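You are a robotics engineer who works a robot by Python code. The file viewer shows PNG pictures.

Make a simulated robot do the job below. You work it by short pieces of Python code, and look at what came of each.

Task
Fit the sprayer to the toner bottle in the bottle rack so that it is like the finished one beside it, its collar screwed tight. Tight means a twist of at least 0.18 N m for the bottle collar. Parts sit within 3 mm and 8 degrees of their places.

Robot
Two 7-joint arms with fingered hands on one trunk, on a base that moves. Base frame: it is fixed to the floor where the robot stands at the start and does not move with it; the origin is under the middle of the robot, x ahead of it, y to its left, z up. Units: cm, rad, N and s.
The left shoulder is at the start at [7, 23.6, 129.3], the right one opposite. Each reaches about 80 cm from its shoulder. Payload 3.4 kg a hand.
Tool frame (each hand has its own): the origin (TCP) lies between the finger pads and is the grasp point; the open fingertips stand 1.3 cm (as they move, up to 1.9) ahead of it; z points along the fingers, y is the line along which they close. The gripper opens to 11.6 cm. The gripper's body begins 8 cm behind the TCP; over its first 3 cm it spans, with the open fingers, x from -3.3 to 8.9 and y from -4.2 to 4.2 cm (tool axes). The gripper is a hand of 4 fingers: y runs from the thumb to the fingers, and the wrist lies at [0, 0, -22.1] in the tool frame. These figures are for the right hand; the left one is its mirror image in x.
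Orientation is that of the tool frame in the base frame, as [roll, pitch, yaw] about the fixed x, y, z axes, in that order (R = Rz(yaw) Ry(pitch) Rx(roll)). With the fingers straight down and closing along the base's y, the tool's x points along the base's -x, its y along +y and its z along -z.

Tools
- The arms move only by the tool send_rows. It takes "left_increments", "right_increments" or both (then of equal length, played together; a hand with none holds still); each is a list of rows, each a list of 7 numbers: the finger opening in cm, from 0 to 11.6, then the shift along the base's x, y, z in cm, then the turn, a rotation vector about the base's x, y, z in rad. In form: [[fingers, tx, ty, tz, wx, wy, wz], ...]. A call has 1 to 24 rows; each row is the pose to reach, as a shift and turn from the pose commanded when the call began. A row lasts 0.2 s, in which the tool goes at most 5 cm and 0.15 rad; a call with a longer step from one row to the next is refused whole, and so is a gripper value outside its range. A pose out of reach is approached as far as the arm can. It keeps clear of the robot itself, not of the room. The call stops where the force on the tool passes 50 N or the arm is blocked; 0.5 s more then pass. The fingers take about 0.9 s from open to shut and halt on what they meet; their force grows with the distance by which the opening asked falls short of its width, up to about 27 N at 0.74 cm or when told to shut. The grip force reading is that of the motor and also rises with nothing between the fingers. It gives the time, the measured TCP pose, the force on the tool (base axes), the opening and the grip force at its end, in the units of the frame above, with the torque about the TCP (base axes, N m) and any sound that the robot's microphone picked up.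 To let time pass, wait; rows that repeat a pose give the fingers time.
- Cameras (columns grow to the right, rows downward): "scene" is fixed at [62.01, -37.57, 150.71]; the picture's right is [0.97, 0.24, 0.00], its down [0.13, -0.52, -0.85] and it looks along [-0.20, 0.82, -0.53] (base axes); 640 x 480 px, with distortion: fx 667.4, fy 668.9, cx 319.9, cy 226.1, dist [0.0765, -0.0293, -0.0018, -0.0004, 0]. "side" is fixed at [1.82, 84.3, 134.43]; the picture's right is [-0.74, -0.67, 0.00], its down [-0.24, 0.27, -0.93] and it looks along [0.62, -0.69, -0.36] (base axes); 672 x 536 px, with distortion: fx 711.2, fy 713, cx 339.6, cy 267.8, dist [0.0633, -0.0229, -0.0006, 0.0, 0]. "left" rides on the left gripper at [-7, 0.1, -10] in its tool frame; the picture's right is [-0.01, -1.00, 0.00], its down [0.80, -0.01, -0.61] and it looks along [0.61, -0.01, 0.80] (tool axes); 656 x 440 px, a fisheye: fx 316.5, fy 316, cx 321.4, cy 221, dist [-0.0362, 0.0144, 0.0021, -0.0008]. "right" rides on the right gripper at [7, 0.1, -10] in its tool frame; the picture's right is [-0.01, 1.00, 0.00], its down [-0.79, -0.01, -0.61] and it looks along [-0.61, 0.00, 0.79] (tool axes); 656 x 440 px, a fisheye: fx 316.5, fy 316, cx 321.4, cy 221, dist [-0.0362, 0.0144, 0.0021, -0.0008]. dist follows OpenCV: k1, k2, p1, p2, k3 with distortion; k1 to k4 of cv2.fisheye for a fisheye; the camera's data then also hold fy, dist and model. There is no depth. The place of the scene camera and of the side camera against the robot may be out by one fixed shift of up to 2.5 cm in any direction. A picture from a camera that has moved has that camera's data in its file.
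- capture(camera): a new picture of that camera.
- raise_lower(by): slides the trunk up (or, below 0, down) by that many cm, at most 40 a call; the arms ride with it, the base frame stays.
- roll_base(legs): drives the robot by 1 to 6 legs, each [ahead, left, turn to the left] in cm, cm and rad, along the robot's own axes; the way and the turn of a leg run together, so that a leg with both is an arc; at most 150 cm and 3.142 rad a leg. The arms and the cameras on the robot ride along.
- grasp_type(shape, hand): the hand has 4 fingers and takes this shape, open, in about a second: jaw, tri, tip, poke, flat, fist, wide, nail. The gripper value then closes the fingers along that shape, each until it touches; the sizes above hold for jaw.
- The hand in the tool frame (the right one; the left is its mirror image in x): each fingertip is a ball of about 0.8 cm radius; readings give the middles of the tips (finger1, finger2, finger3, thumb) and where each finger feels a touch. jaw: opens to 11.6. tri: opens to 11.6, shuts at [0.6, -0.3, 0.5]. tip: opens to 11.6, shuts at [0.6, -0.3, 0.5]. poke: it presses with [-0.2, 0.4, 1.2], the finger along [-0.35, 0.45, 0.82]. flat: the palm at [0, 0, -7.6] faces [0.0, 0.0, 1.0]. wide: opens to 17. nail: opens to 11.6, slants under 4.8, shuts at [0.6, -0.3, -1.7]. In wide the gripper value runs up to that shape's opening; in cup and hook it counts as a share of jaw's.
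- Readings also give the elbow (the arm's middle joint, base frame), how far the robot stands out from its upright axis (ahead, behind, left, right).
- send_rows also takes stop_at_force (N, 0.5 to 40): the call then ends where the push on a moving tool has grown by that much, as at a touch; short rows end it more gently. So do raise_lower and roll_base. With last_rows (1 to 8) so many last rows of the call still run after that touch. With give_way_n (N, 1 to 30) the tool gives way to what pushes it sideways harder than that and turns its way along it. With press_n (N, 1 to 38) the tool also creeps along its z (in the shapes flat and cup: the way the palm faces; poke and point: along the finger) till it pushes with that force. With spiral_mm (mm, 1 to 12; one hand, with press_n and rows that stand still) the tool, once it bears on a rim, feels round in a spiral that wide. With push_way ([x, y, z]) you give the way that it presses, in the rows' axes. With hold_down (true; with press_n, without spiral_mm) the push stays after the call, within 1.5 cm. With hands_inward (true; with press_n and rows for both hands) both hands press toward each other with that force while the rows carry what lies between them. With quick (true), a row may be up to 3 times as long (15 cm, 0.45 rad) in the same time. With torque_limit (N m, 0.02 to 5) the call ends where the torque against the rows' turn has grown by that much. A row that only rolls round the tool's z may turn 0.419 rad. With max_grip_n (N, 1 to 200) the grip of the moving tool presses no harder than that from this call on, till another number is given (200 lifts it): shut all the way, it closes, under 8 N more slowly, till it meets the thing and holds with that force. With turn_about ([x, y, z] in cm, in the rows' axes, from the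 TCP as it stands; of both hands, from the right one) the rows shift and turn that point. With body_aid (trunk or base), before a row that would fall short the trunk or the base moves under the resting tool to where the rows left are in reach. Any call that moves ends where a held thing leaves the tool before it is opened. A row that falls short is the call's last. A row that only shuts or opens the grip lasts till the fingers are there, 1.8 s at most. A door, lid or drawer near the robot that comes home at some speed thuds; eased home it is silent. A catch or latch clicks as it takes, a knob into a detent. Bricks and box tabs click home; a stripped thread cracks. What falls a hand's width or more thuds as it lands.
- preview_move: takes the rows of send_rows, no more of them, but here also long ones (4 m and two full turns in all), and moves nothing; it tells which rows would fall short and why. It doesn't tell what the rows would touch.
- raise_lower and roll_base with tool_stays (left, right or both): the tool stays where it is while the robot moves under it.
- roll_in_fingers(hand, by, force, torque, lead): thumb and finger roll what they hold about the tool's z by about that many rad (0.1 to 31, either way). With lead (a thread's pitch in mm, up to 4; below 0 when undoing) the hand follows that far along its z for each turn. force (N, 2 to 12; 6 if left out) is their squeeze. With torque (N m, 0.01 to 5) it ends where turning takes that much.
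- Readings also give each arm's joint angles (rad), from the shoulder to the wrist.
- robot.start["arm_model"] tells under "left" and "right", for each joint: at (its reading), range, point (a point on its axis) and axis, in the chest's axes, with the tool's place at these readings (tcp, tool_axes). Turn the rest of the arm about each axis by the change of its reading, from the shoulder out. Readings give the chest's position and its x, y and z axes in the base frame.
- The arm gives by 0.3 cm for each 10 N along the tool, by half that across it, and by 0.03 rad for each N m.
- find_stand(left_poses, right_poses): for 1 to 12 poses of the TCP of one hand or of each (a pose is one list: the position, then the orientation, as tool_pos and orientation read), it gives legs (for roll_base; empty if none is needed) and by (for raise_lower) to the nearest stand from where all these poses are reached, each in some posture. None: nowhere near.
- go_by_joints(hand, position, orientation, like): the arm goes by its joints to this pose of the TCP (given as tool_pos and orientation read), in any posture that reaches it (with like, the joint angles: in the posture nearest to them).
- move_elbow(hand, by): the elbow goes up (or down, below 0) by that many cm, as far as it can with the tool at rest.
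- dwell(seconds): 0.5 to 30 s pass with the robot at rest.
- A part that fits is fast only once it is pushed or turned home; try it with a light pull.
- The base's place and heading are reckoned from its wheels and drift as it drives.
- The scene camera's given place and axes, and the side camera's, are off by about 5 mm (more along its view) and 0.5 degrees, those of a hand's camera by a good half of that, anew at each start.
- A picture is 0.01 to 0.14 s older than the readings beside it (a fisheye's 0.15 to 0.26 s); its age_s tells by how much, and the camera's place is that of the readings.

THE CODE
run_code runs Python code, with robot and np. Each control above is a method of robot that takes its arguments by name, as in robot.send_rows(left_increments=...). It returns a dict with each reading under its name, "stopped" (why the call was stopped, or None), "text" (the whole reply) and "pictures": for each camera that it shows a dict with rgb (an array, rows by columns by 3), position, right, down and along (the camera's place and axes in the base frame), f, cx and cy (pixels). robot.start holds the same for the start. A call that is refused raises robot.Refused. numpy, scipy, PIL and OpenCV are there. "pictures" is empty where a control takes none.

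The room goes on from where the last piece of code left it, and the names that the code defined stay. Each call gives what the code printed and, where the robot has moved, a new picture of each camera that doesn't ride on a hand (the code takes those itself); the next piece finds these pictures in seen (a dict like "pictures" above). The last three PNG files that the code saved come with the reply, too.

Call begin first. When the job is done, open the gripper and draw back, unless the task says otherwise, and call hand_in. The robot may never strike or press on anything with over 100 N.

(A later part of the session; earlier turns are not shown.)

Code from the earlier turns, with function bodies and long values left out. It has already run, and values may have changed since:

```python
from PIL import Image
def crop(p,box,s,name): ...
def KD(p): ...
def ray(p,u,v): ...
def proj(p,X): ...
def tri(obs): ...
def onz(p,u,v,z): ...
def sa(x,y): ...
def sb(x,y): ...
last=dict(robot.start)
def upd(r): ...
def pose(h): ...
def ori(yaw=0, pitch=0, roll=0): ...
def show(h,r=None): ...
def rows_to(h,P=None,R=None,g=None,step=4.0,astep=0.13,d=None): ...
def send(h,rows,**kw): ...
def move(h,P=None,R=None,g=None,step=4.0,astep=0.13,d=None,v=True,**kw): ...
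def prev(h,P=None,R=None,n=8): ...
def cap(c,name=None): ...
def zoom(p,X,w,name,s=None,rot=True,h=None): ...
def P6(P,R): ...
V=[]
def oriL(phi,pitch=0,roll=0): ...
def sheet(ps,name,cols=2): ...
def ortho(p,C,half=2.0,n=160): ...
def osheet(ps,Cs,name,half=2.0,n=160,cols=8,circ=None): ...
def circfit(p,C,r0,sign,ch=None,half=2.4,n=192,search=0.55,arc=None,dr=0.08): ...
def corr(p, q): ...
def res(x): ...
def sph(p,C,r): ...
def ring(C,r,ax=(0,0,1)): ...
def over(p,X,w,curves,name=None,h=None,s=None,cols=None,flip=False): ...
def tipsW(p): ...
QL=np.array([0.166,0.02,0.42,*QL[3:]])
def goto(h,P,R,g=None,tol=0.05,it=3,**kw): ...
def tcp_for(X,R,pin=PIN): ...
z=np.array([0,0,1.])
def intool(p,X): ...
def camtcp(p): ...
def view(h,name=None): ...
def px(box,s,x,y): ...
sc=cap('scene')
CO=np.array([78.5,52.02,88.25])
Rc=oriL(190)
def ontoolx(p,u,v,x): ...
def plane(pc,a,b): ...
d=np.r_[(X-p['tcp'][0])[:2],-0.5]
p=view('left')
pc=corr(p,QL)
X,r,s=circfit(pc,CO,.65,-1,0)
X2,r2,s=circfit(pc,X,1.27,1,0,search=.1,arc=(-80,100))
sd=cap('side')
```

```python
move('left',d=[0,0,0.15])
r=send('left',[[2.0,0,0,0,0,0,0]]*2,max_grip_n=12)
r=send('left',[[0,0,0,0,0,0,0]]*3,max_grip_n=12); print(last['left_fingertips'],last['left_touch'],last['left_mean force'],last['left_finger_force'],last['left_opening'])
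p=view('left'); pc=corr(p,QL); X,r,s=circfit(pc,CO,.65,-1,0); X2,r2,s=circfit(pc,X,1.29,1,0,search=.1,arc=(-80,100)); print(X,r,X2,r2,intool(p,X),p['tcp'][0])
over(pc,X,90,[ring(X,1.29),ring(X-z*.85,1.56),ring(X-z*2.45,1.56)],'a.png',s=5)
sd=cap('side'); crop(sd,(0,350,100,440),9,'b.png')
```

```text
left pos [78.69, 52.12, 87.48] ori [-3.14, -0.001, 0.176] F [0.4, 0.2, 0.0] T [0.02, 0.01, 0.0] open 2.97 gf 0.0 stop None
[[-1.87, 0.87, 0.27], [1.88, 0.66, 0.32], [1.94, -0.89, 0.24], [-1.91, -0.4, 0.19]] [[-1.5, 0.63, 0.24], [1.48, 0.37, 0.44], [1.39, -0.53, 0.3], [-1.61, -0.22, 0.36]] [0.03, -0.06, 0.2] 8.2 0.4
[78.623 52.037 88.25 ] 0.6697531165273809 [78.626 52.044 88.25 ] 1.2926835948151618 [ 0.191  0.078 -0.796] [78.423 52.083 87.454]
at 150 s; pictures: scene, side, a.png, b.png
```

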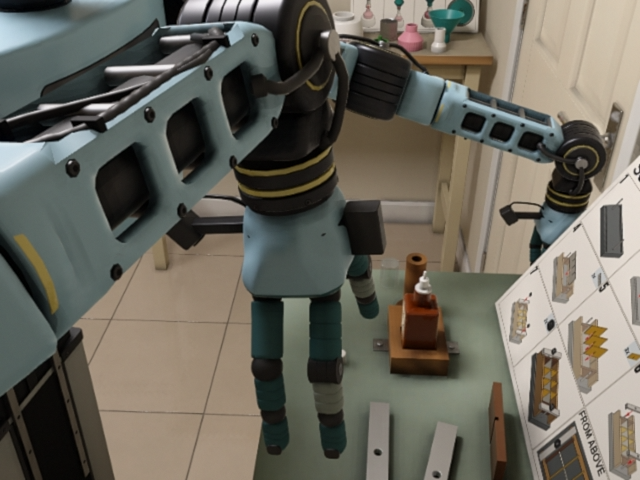

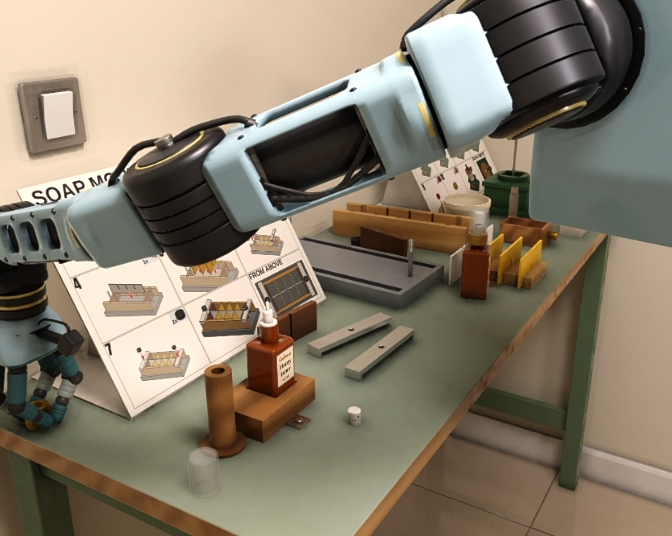

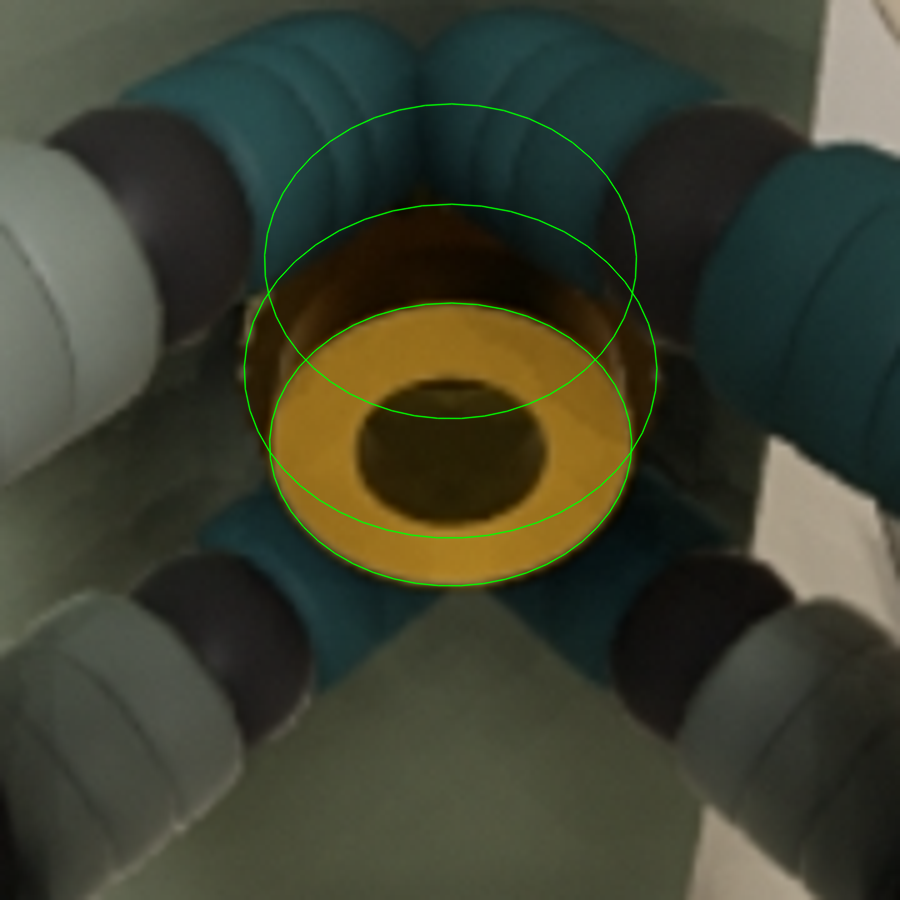

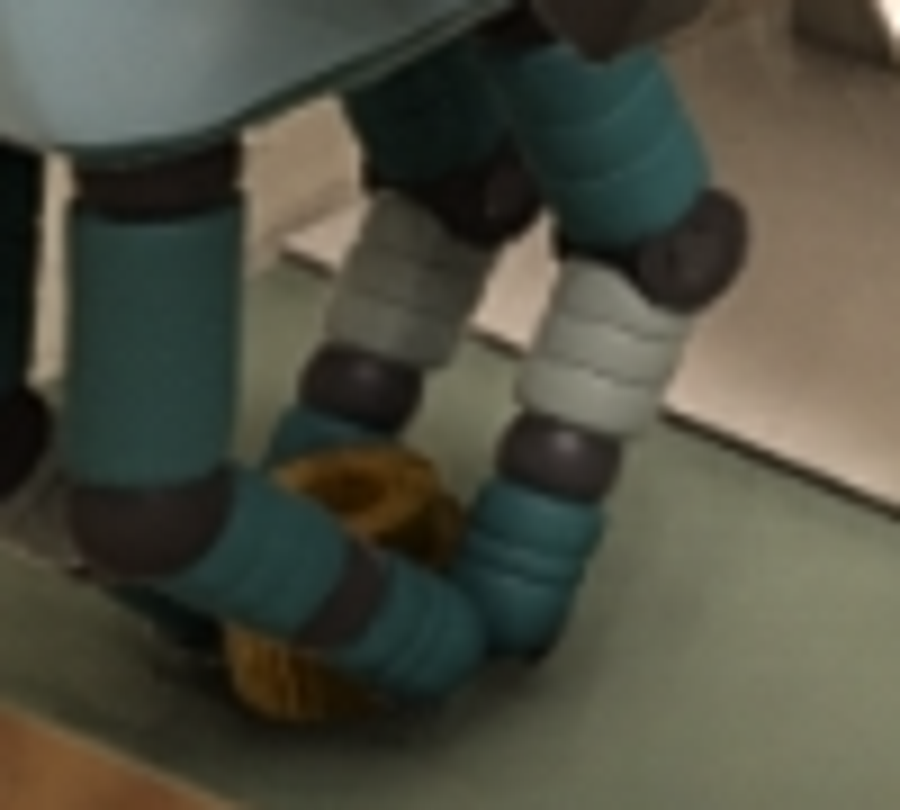

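```python
def toolcirc(p,x0,r0,sign,ch,**kw):
    # fit a circle lying in a tool plane (tool z = x0[2]); hand is vertical
    pc=corr(p,QL); C=p['tcp'][0]+p['tcp'][1].apply(x0); X,r,s=circfit(pc,C,r0,sign,ch,**kw); return intool(p,X),r,X
move('left',d=[0,0,2.0],step=0.5)
print(last['left_fingertips'],last['left_touch'],last['left_finger_force'])
p=view('left'); pc=corr(p,QL); t,r,X=toolcirc(p,[0.19,0.08,-0.8],.67,-1,0); print(t,r)
over(pc,X,90,[ring(X,1.29),ring(X-z*.85,1.56),ring(X-z*2.45,1.56)],'a.png',s=5)
sd=cap('side'); crop(sd,(0,350,100,440),9,'b.png')
```

```text
left pos [78.78, 52.27, 89.69] ori [-3.14, -0.003, 0.174] F [-0.6, 0.2, -0.7] T [-0.03, 0.0, -0.01] open 0.41 gf 8.7 stop None
[[-1.87, 0.87, 0.27], [1.88, 0.66, 0.32], [1.94, -0.89, 0.24], [-1.91, -0.4, 0.19]] [[-1.52, 0.63, 0.31], [1.5, 0.42, 0.41], [1.38, -0.47, 0.26], [-1.62, -0.24, 0.43]] 8.7
[ 0.186  0.073 -0.8  ] 0.6705024225938656
at 151 s; pictures: scene, side, a.png, b.png
```

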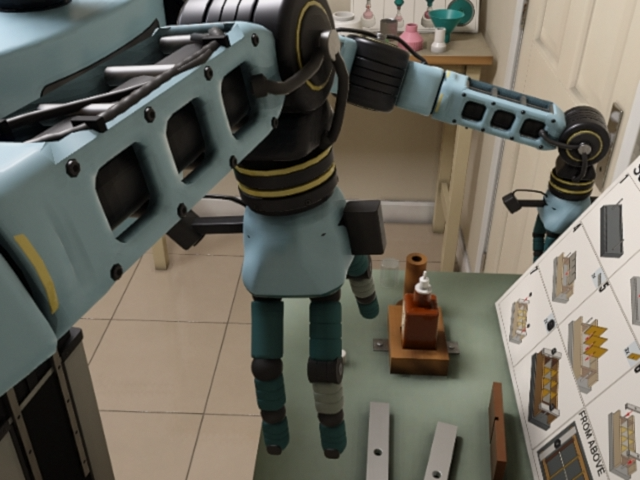

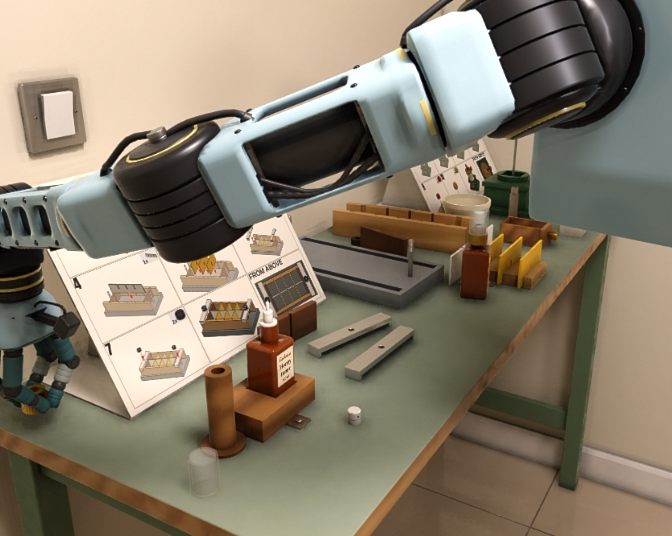

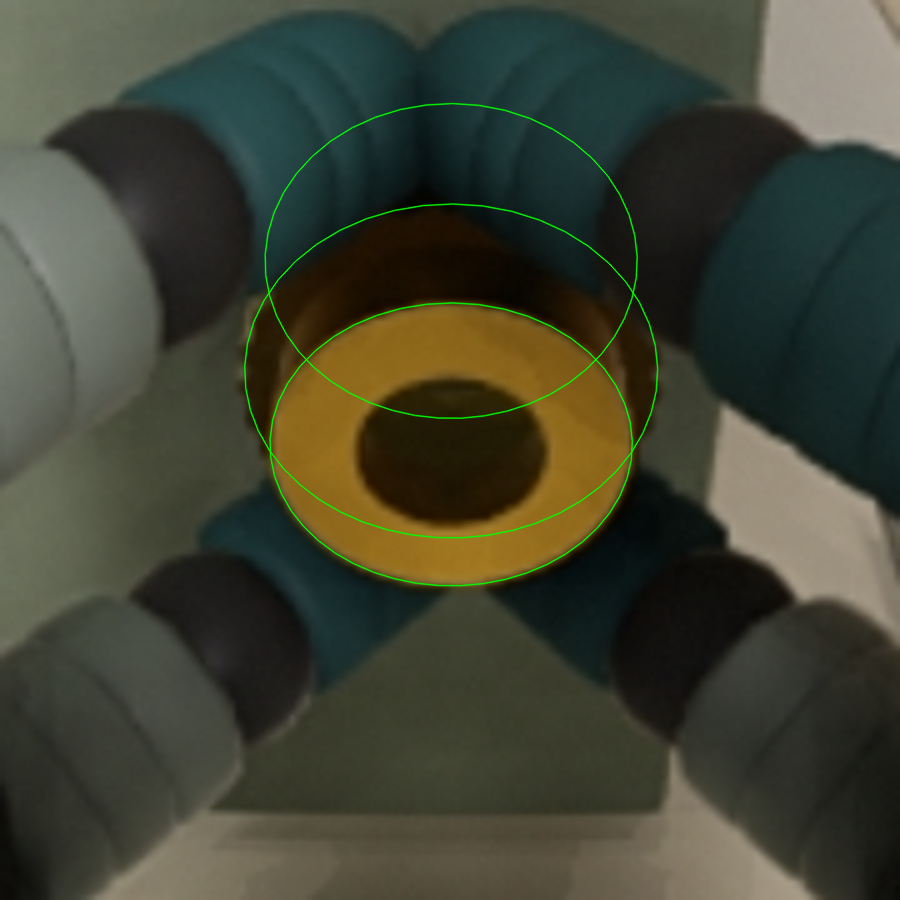

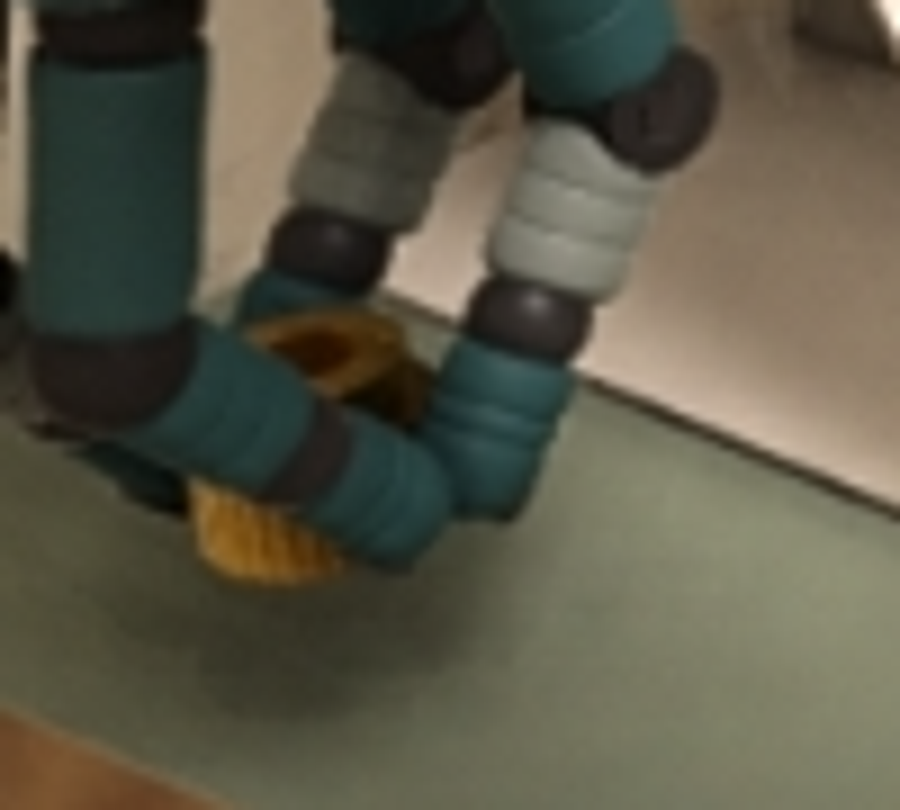

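```python
move('left',d=[-0.2,0.9,0.5],step=0.7)
move('left',d=[-9,-1.5,3],step=1.5,stop_at_force=5)
move('left',d=[-3,-3,13],step=2.5)
Rs=oriL(185)
move('left',[60.3,31.45,108],Rs,step=2.5)
move('left',[60.3,31.45,108],Rs,step=2.5)
p=view('left','b.png'); pc=corr(p,QL); t,r,Xc=toolcirc(p,[0.19,0.08,-0.8],.67,-1,0); print(t,r)
FL=np.array([60.17,31.33,97.5])
X,r,s=circfit(pc,FL,1.1,1,2,arc=(100,280)); print(X,r,intool(p,X),p['tcp'][0],np.degrees(p['tcp'][1].as_euler('xyz')),last['left_joint angles'])
over(pc,X+z*2,50,[ring(X,1.1),ring(X+z*1.45,.58),ring(X+z*2.55,.19)],'a.png',s=8)
```

```text
left pos [78.32, 53.04, 90.19] ori [-3.14, -0.001, 0.176] F [0.2, 0.3, 0.2] T [-0.02, -0.01, -0.02] open 0.41 gf 8.6 stop None
left pos [69.71, 51.64, 93.02] ori [-3.14, -0.003, 0.176] F [-0.4, -0.1, 0.2] T [0.01, 0.0, 0.01] open 0.41 gf 8.1 stop None
left pos [66.63, 48.46, 106.11] ori [-3.14, -0.003, 0.176] F [0.6, -0.4, 0.4] T [0.0, 0.01, 0.01] open 0.39 gf 11.6 stop None
left pos [59.91, 31.69, 107.92] ori [3.14, 0.001, 0.085] F [0.4, 0.1, -0.5] T [-0.02, -0.02, -0.01] open 0.39 gf 12.4 stop None
left pos [60.35, 31.38, 108.01] ori [3.138, 0.003, 0.083] F [0.3, 0.2, 0.6] T [-0.05, -0.02, -0.02] open 0.39 gf 11.7 stop None
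[ 0.234  0.084 -0.8  ] 0.6507567446455002
[60.246 31.364 97.5  ] 1.1171696104892943 [ 0.013 -0.004 10.721] [ 60.261  31.384 108.221] [179.881   0.158   4.812] [1.075, 1.023, -1.004, 2.189, -1.7, 1.82, 2.726]
at 163 s; pictures: scene, side, b.png, a.png
```

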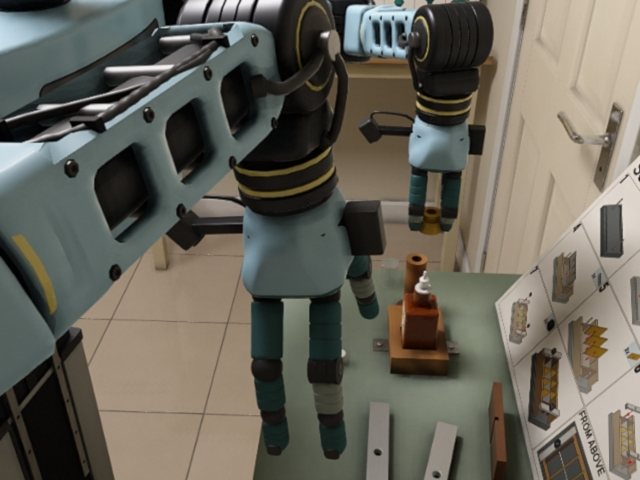

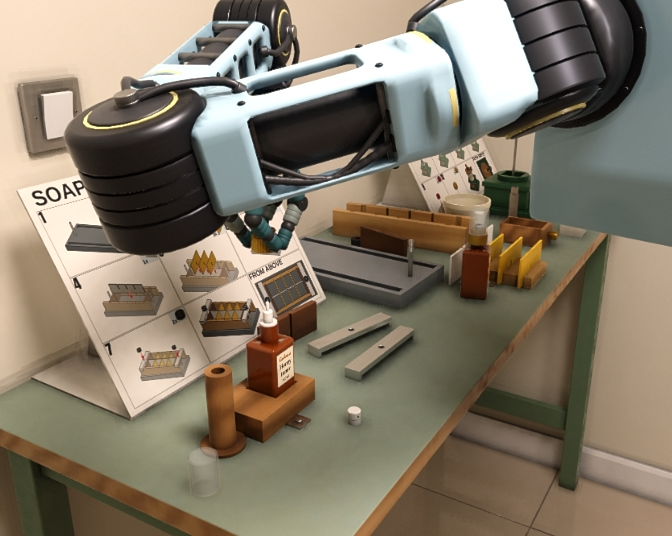

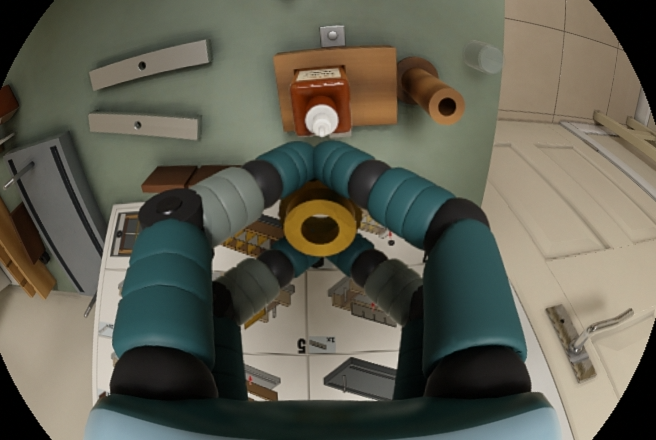

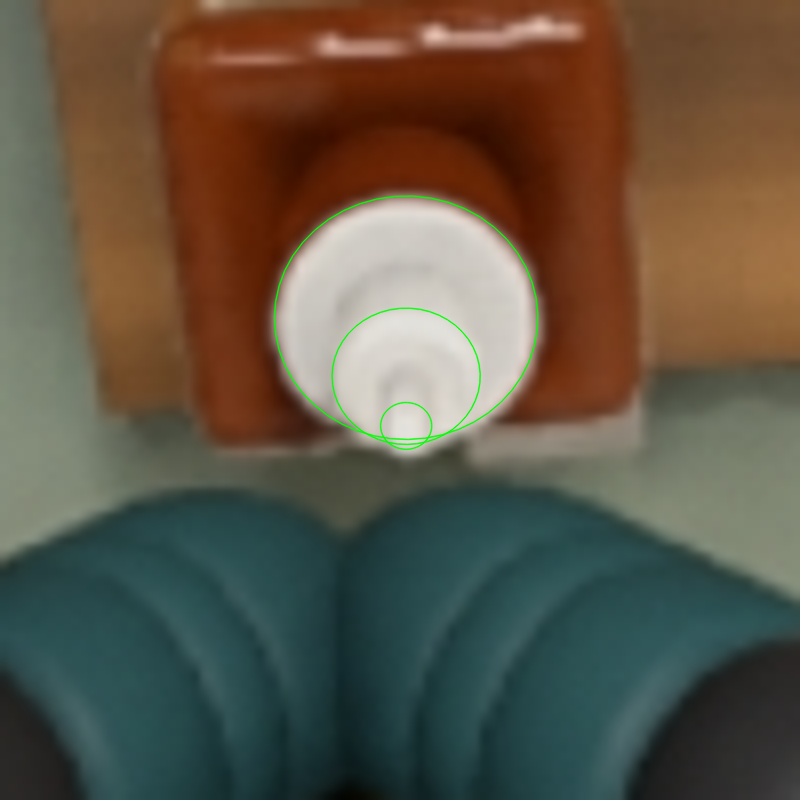

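```python
move('left',d=pose('left')[1].apply([-0.06,-0.08,6.0]),step=1.0)
def trio(hw=70,C=None):
    global p,pc,sd,sc
    p=view('left'); pc=corr(p,QL)
    C=p['tcp'][0] if C is None else C
    over(pc,C,hw,[],'a.png',s=900/2/hw)
    sd=cap('side'); crop(sd,(230,260,310,360),9,'c.png'); sc=cap('scene'); crop(sc,(390,230,460,320),10,'b.png')
trio(); print(p['tcp'][0],toolcirc(p,[0.19,0.08,-0.8],.67,-1,0),toolcirc(p,[0.19,0.08,-0.8],1.28,1,0,arc=(-80,100)))
```

```text
left pos [60.29, 31.39, 102.09] ori [3.138, 0.003, 0.083] F [-0.5, 0.3, -0.3] T [0.0, 0.01, -0.03] open 0.35 gf 12.4 stop None
[ 60.337  31.374 102.107] (array([ 0.213,  0.09 , -0.8  ]), np.float64(0.6603787815423661), array([ 60.559,  31.306, 102.907])) (array([ 0.317,  0.067, -0.8  ]), np.float64(1.2007847703852106), array([ 60.661,  31.338, 102.907]))
at 165 s; pictures: scene, side, a.png, c.png, b.png
```

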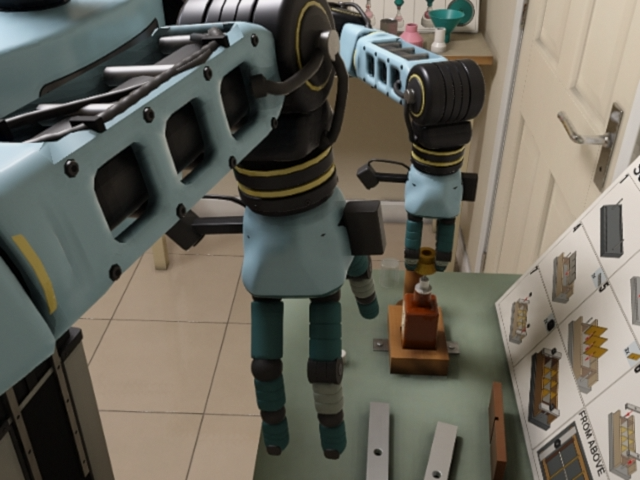

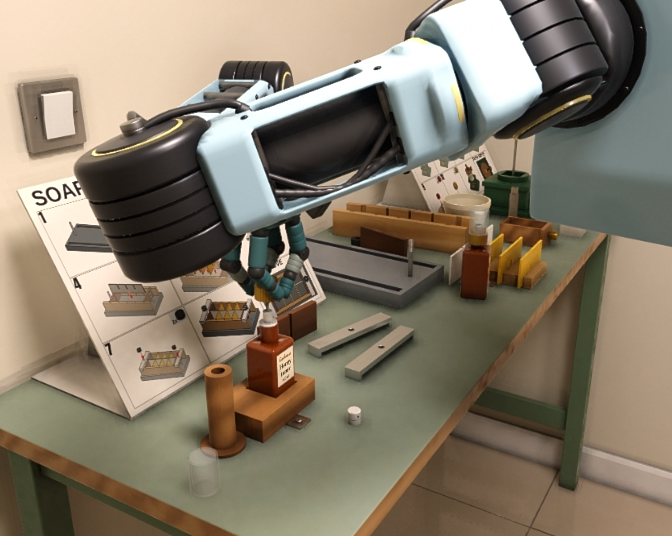

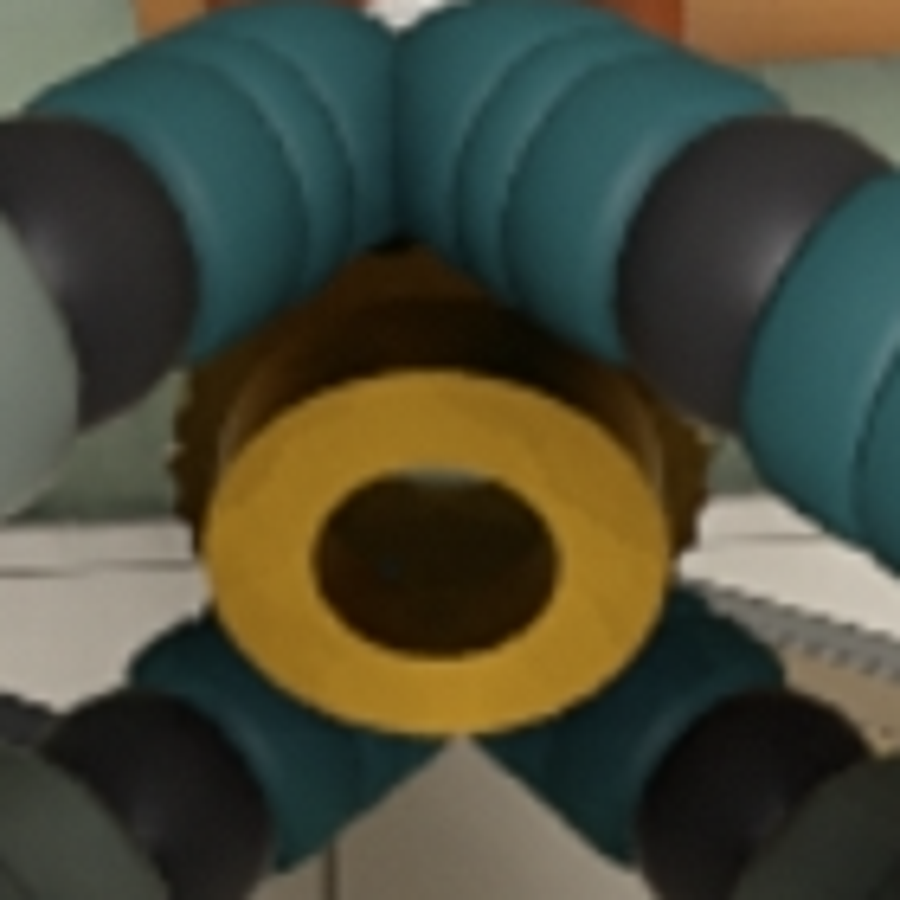

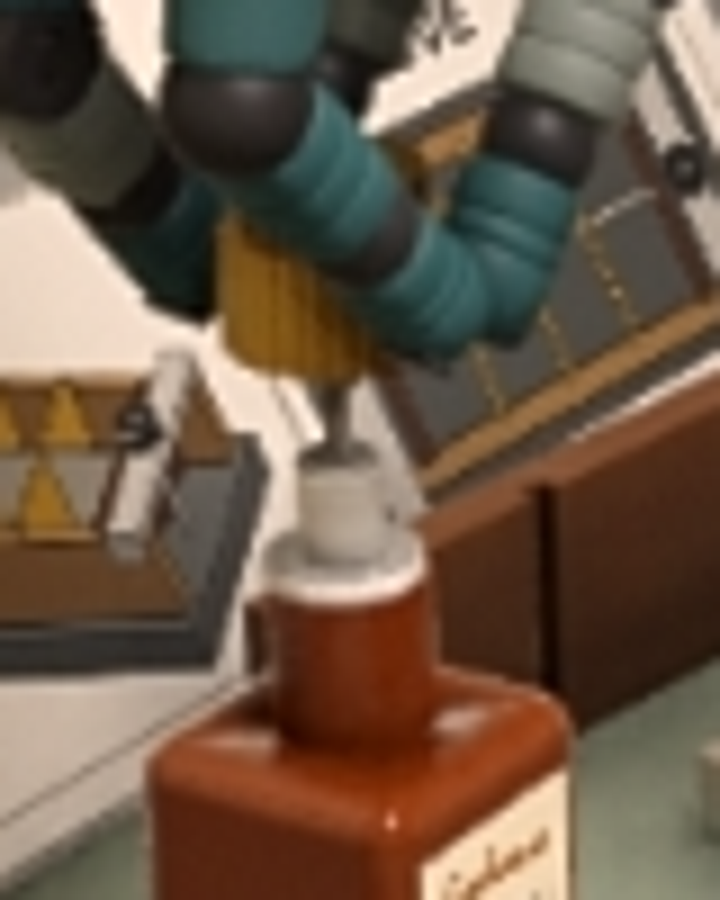

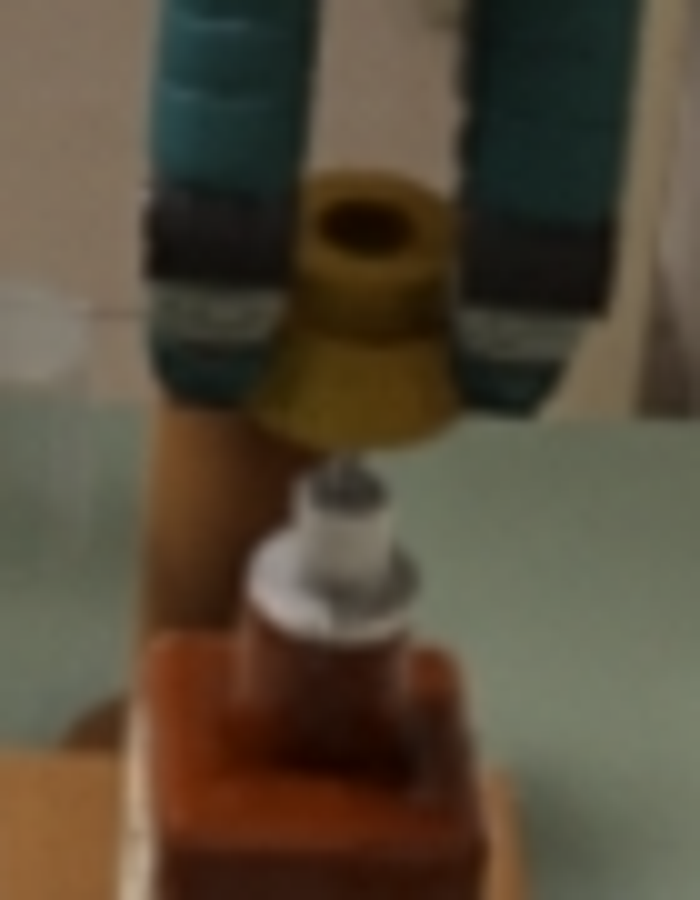

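```python
move('left',d=[0,0,-2.4],step=0.3,stop_at_force=3)
trio(); print(p['tcp'][0],toolcirc(p,[0.19,0.08,-0.8],.67,-1,0))
```

```text
left pos [60.33, 31.3, 99.5] ori [3.138, 0.003, 0.083] F [0.7, -0.5, 0.7] T [0.01, -0.02, 0.0] open 0.35 gf 12.3 stop None
[60.143 31.384 99.662] (array([ 0.2  ,  0.085, -0.8  ]), np.float64(0.6723012228288313), array([ 60.351,  31.317, 100.462]))
at 168 s; pictures: scene, side, a.png, c.png, b.png
```

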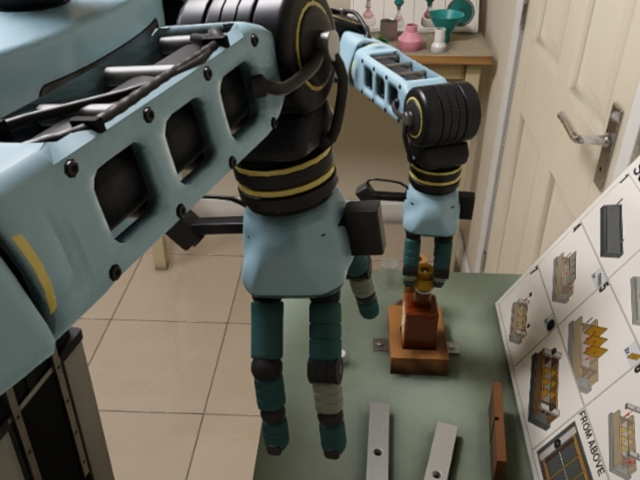

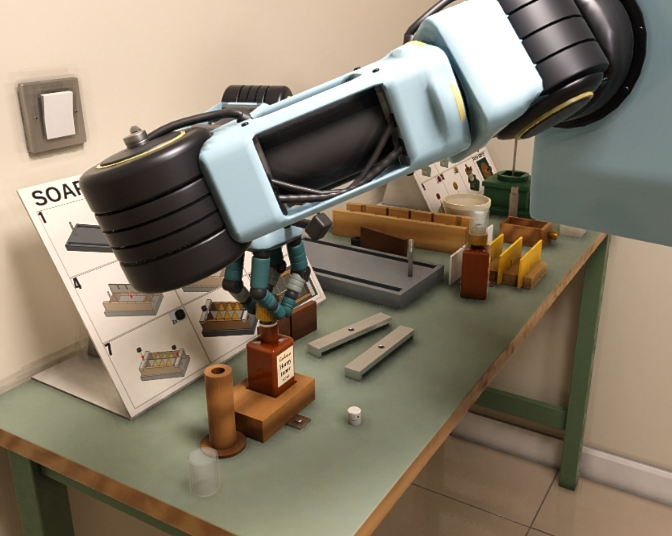

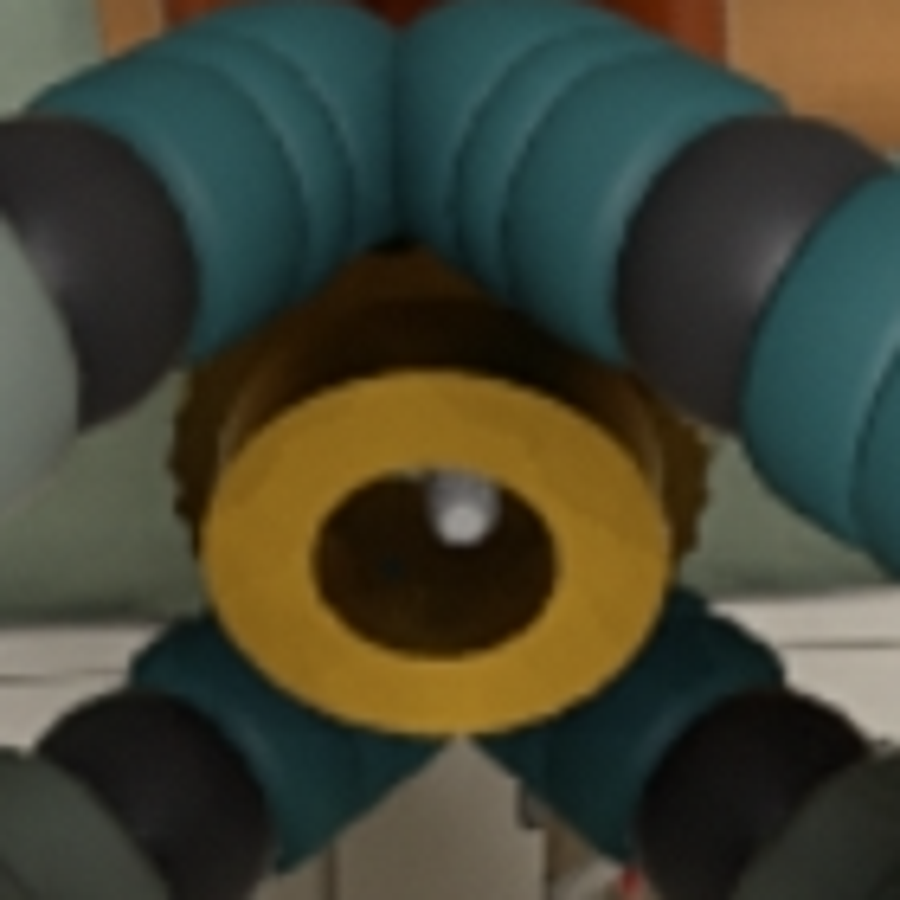

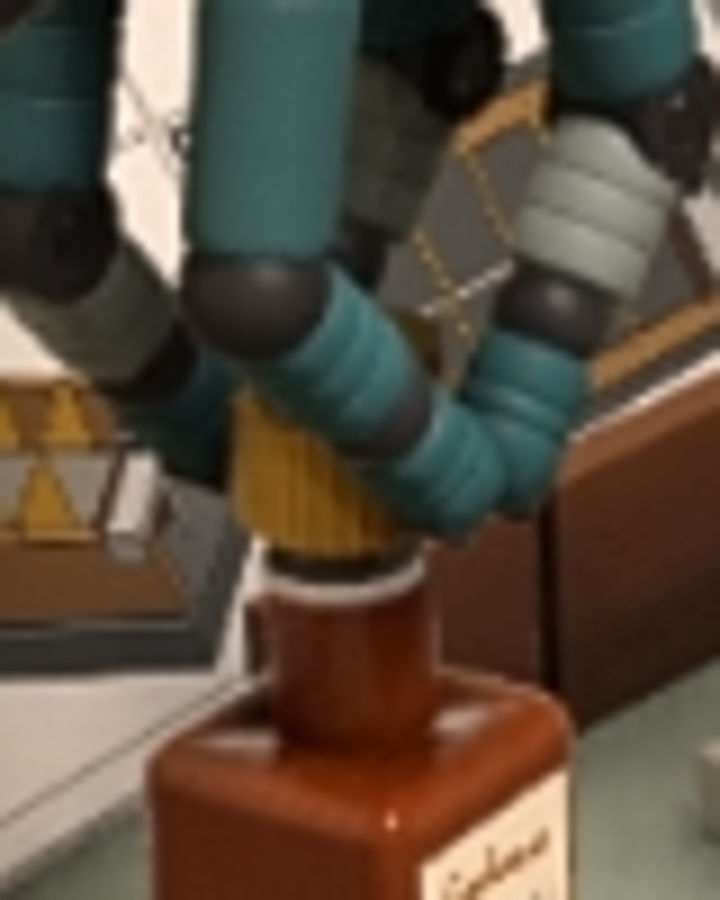

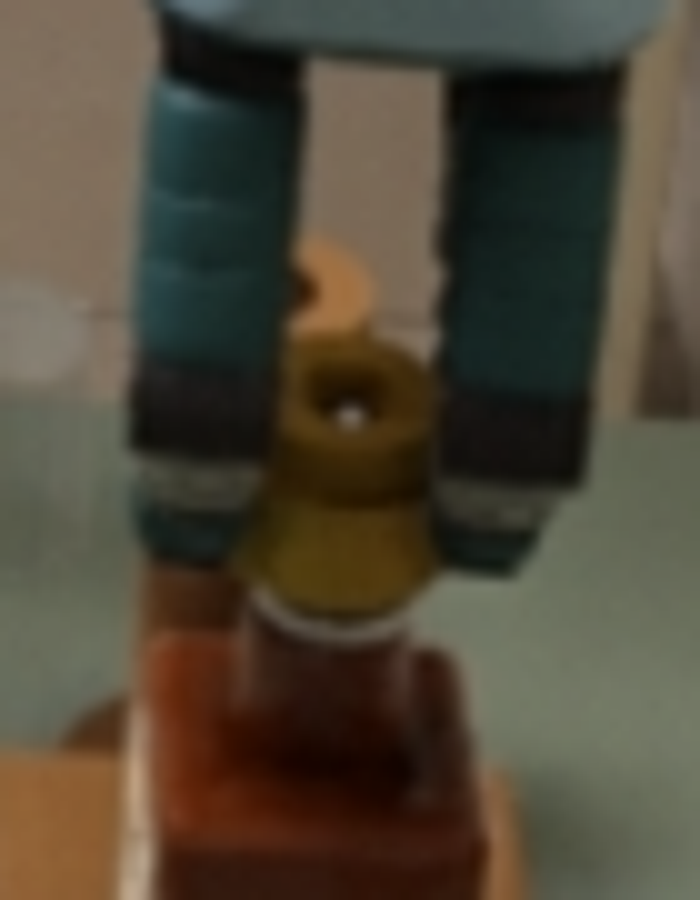

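```python
move('left',d=pose('left')[1].apply([0.04,-0.14,0.3]))
p=view('left'); pc=corr(p,QL); i1=over(pc,p['tcp'][0],50,[],s=6)
move('left',d=[0,0,-2.0],step=0.15,stop_at_force=3)
trio(); print(p['tcp'][0],toolcirc(p,[0.19,0.08,-0.8],1.29,1,0),last['left_mean force'])
Image.fromarray(np.hstack([i1,over(pc,p['tcp'][0],50,[],s=6)])).save('a.png')
```

```text
left pos [60.45, 31.42, 99.52] ori [3.138, 0.003, 0.083] F [0.1, -0.4, -0.5] T [-0.02, 0.0, 0.0] open 0.35 gf 11.5 stop None
left pos [60.47, 31.53, 97.85] ori [3.138, 0.0, 0.084] F [0.1, -1.7, -0.4] T [-0.05, -0.06, -0.03] open 0.33 gf 11.4 stop stopped in row 14 (left hand): the force on the tool changed by as much as was asked; the commanded pose now lies on the row's line, as far along as the tool got
[60.354 31.467 97.982] (array([ 0.243, -0.028, -0.801]), np.float64(1.2997440355219525), array([60.594, 31.52 , 98.782])) [0.9, -0.77, -0.36]
at 173 s; pictures: scene, side, c.png, b.png, a.png
```

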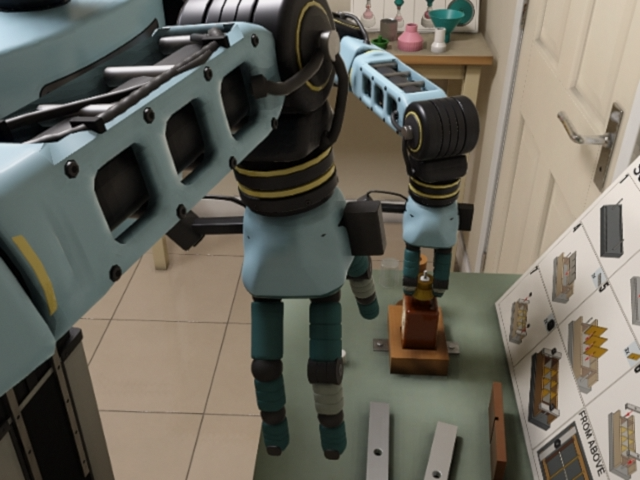

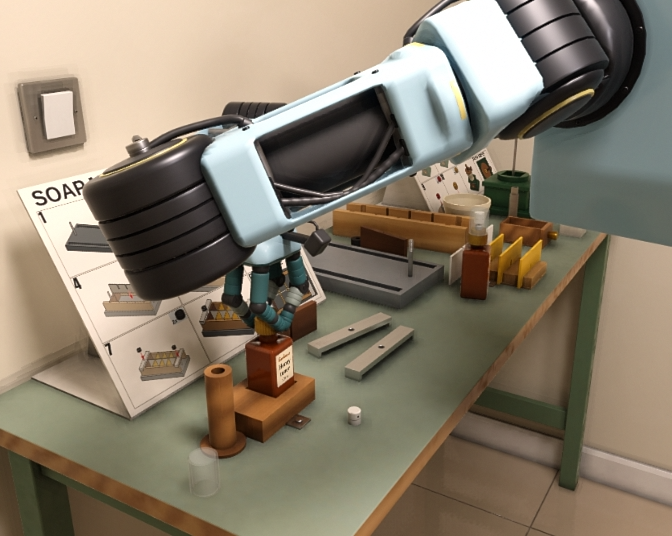

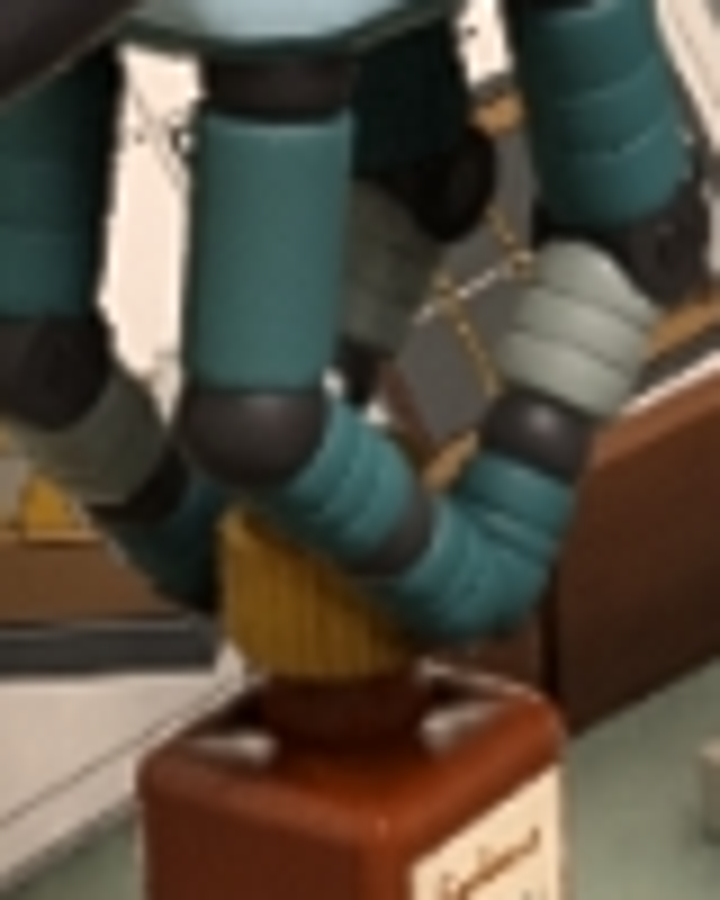

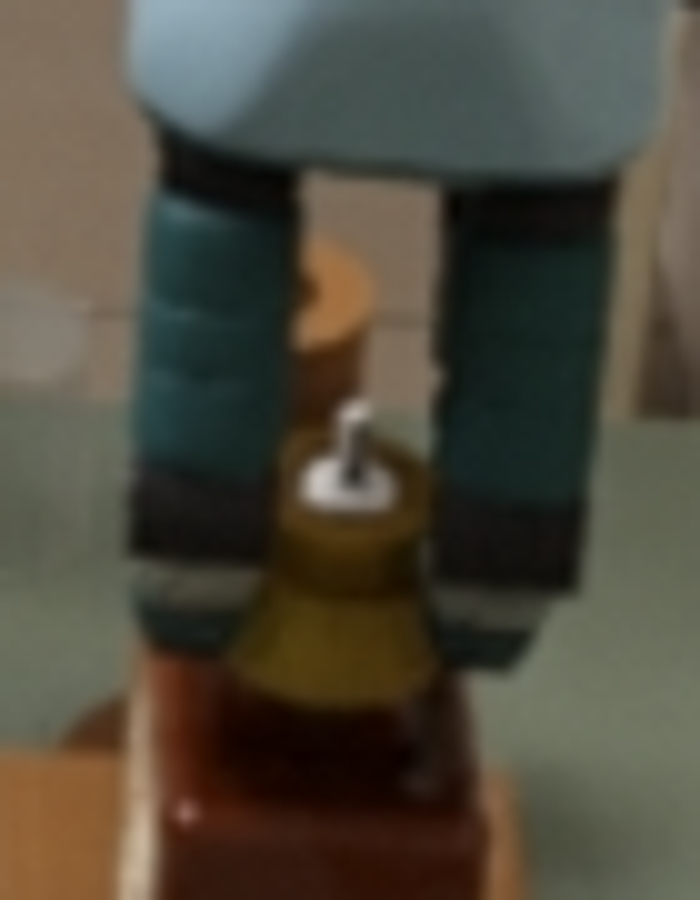

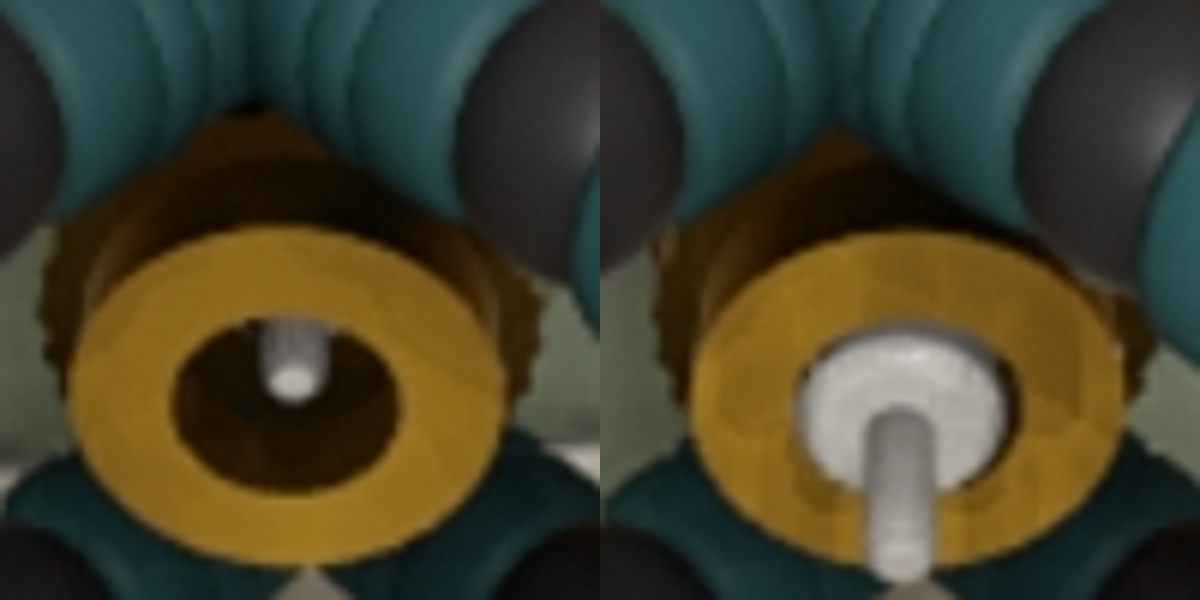

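```python
move('left',d=[-0.06,-0.08,0])
def turn(a,per=0.12,g=0,tl=0.12,press=3,**kw):
    n=int(np.ceil(abs(a)/per))
    if press: kw['press_n']=press
    if tl: kw['torque_limit']=tl
    r=send('left',[[g,0,0,0,0,0,a*(i+1)/n] for i in range(n)],**kw); show('left')
    print([l for l in r['text'].split('\n') if not l.startswith(('right','left_wrist','left_tool','left_ori','trunk','robot','stands','chest','left_elbow','left_shape','left_open','left_finger_f'))])
    return r
turn(-1.5)
trio(50); print(p['tcp'][0],toolcirc(p,[0.19,0.08,-0.8],1.29,1,0),last['left_mean force'])
```

```text
left pos [60.45, 31.48, 97.81] ori [3.14, 0.001, 0.084] F [0.0, 0.1, -0.7] T [-0.02, -0.03, 0.01] open 0.27 gf 12.1 stop None
left pos [60.4, 31.48, 97.74] ori [3.139, -0.003, -1.411] F [-1.4, -1.0, 1.0] T [-0.13, -0.02, 0.08] open 0.31 gf 11.8 stop None
['clock: 176.5', 'left_fingertips: [[-1.86, 0.68, 0.33], [1.82, 0.5, 0.18], [1.94, -0.89, 0.24], [-1.98, -0.09, 0.07]]', 'left_touch: [[-1.41, 0.42, 0.26], [1.51, 0.26, 0.7], [1.49, -0.52, 0.29], [-1.51, -0.18, 0.07]]', 'left_joint angles: [0.963, 1.042, -1.225, 2.131, -1.918, 1.562, 1.19]', "left joints allow a turn about the tool's z of: [4.189, -2.094]"]
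[60.257 31.252 97.901] (array([ 0.249, -0.069, -0.8  ]), np.float64(1.299028320789371), array([60.366, 31.02 , 98.702])) [-1.15, -1.0, 0.46]
at 177 s; pictures: scene, side, a.png, c.png, b.png
```

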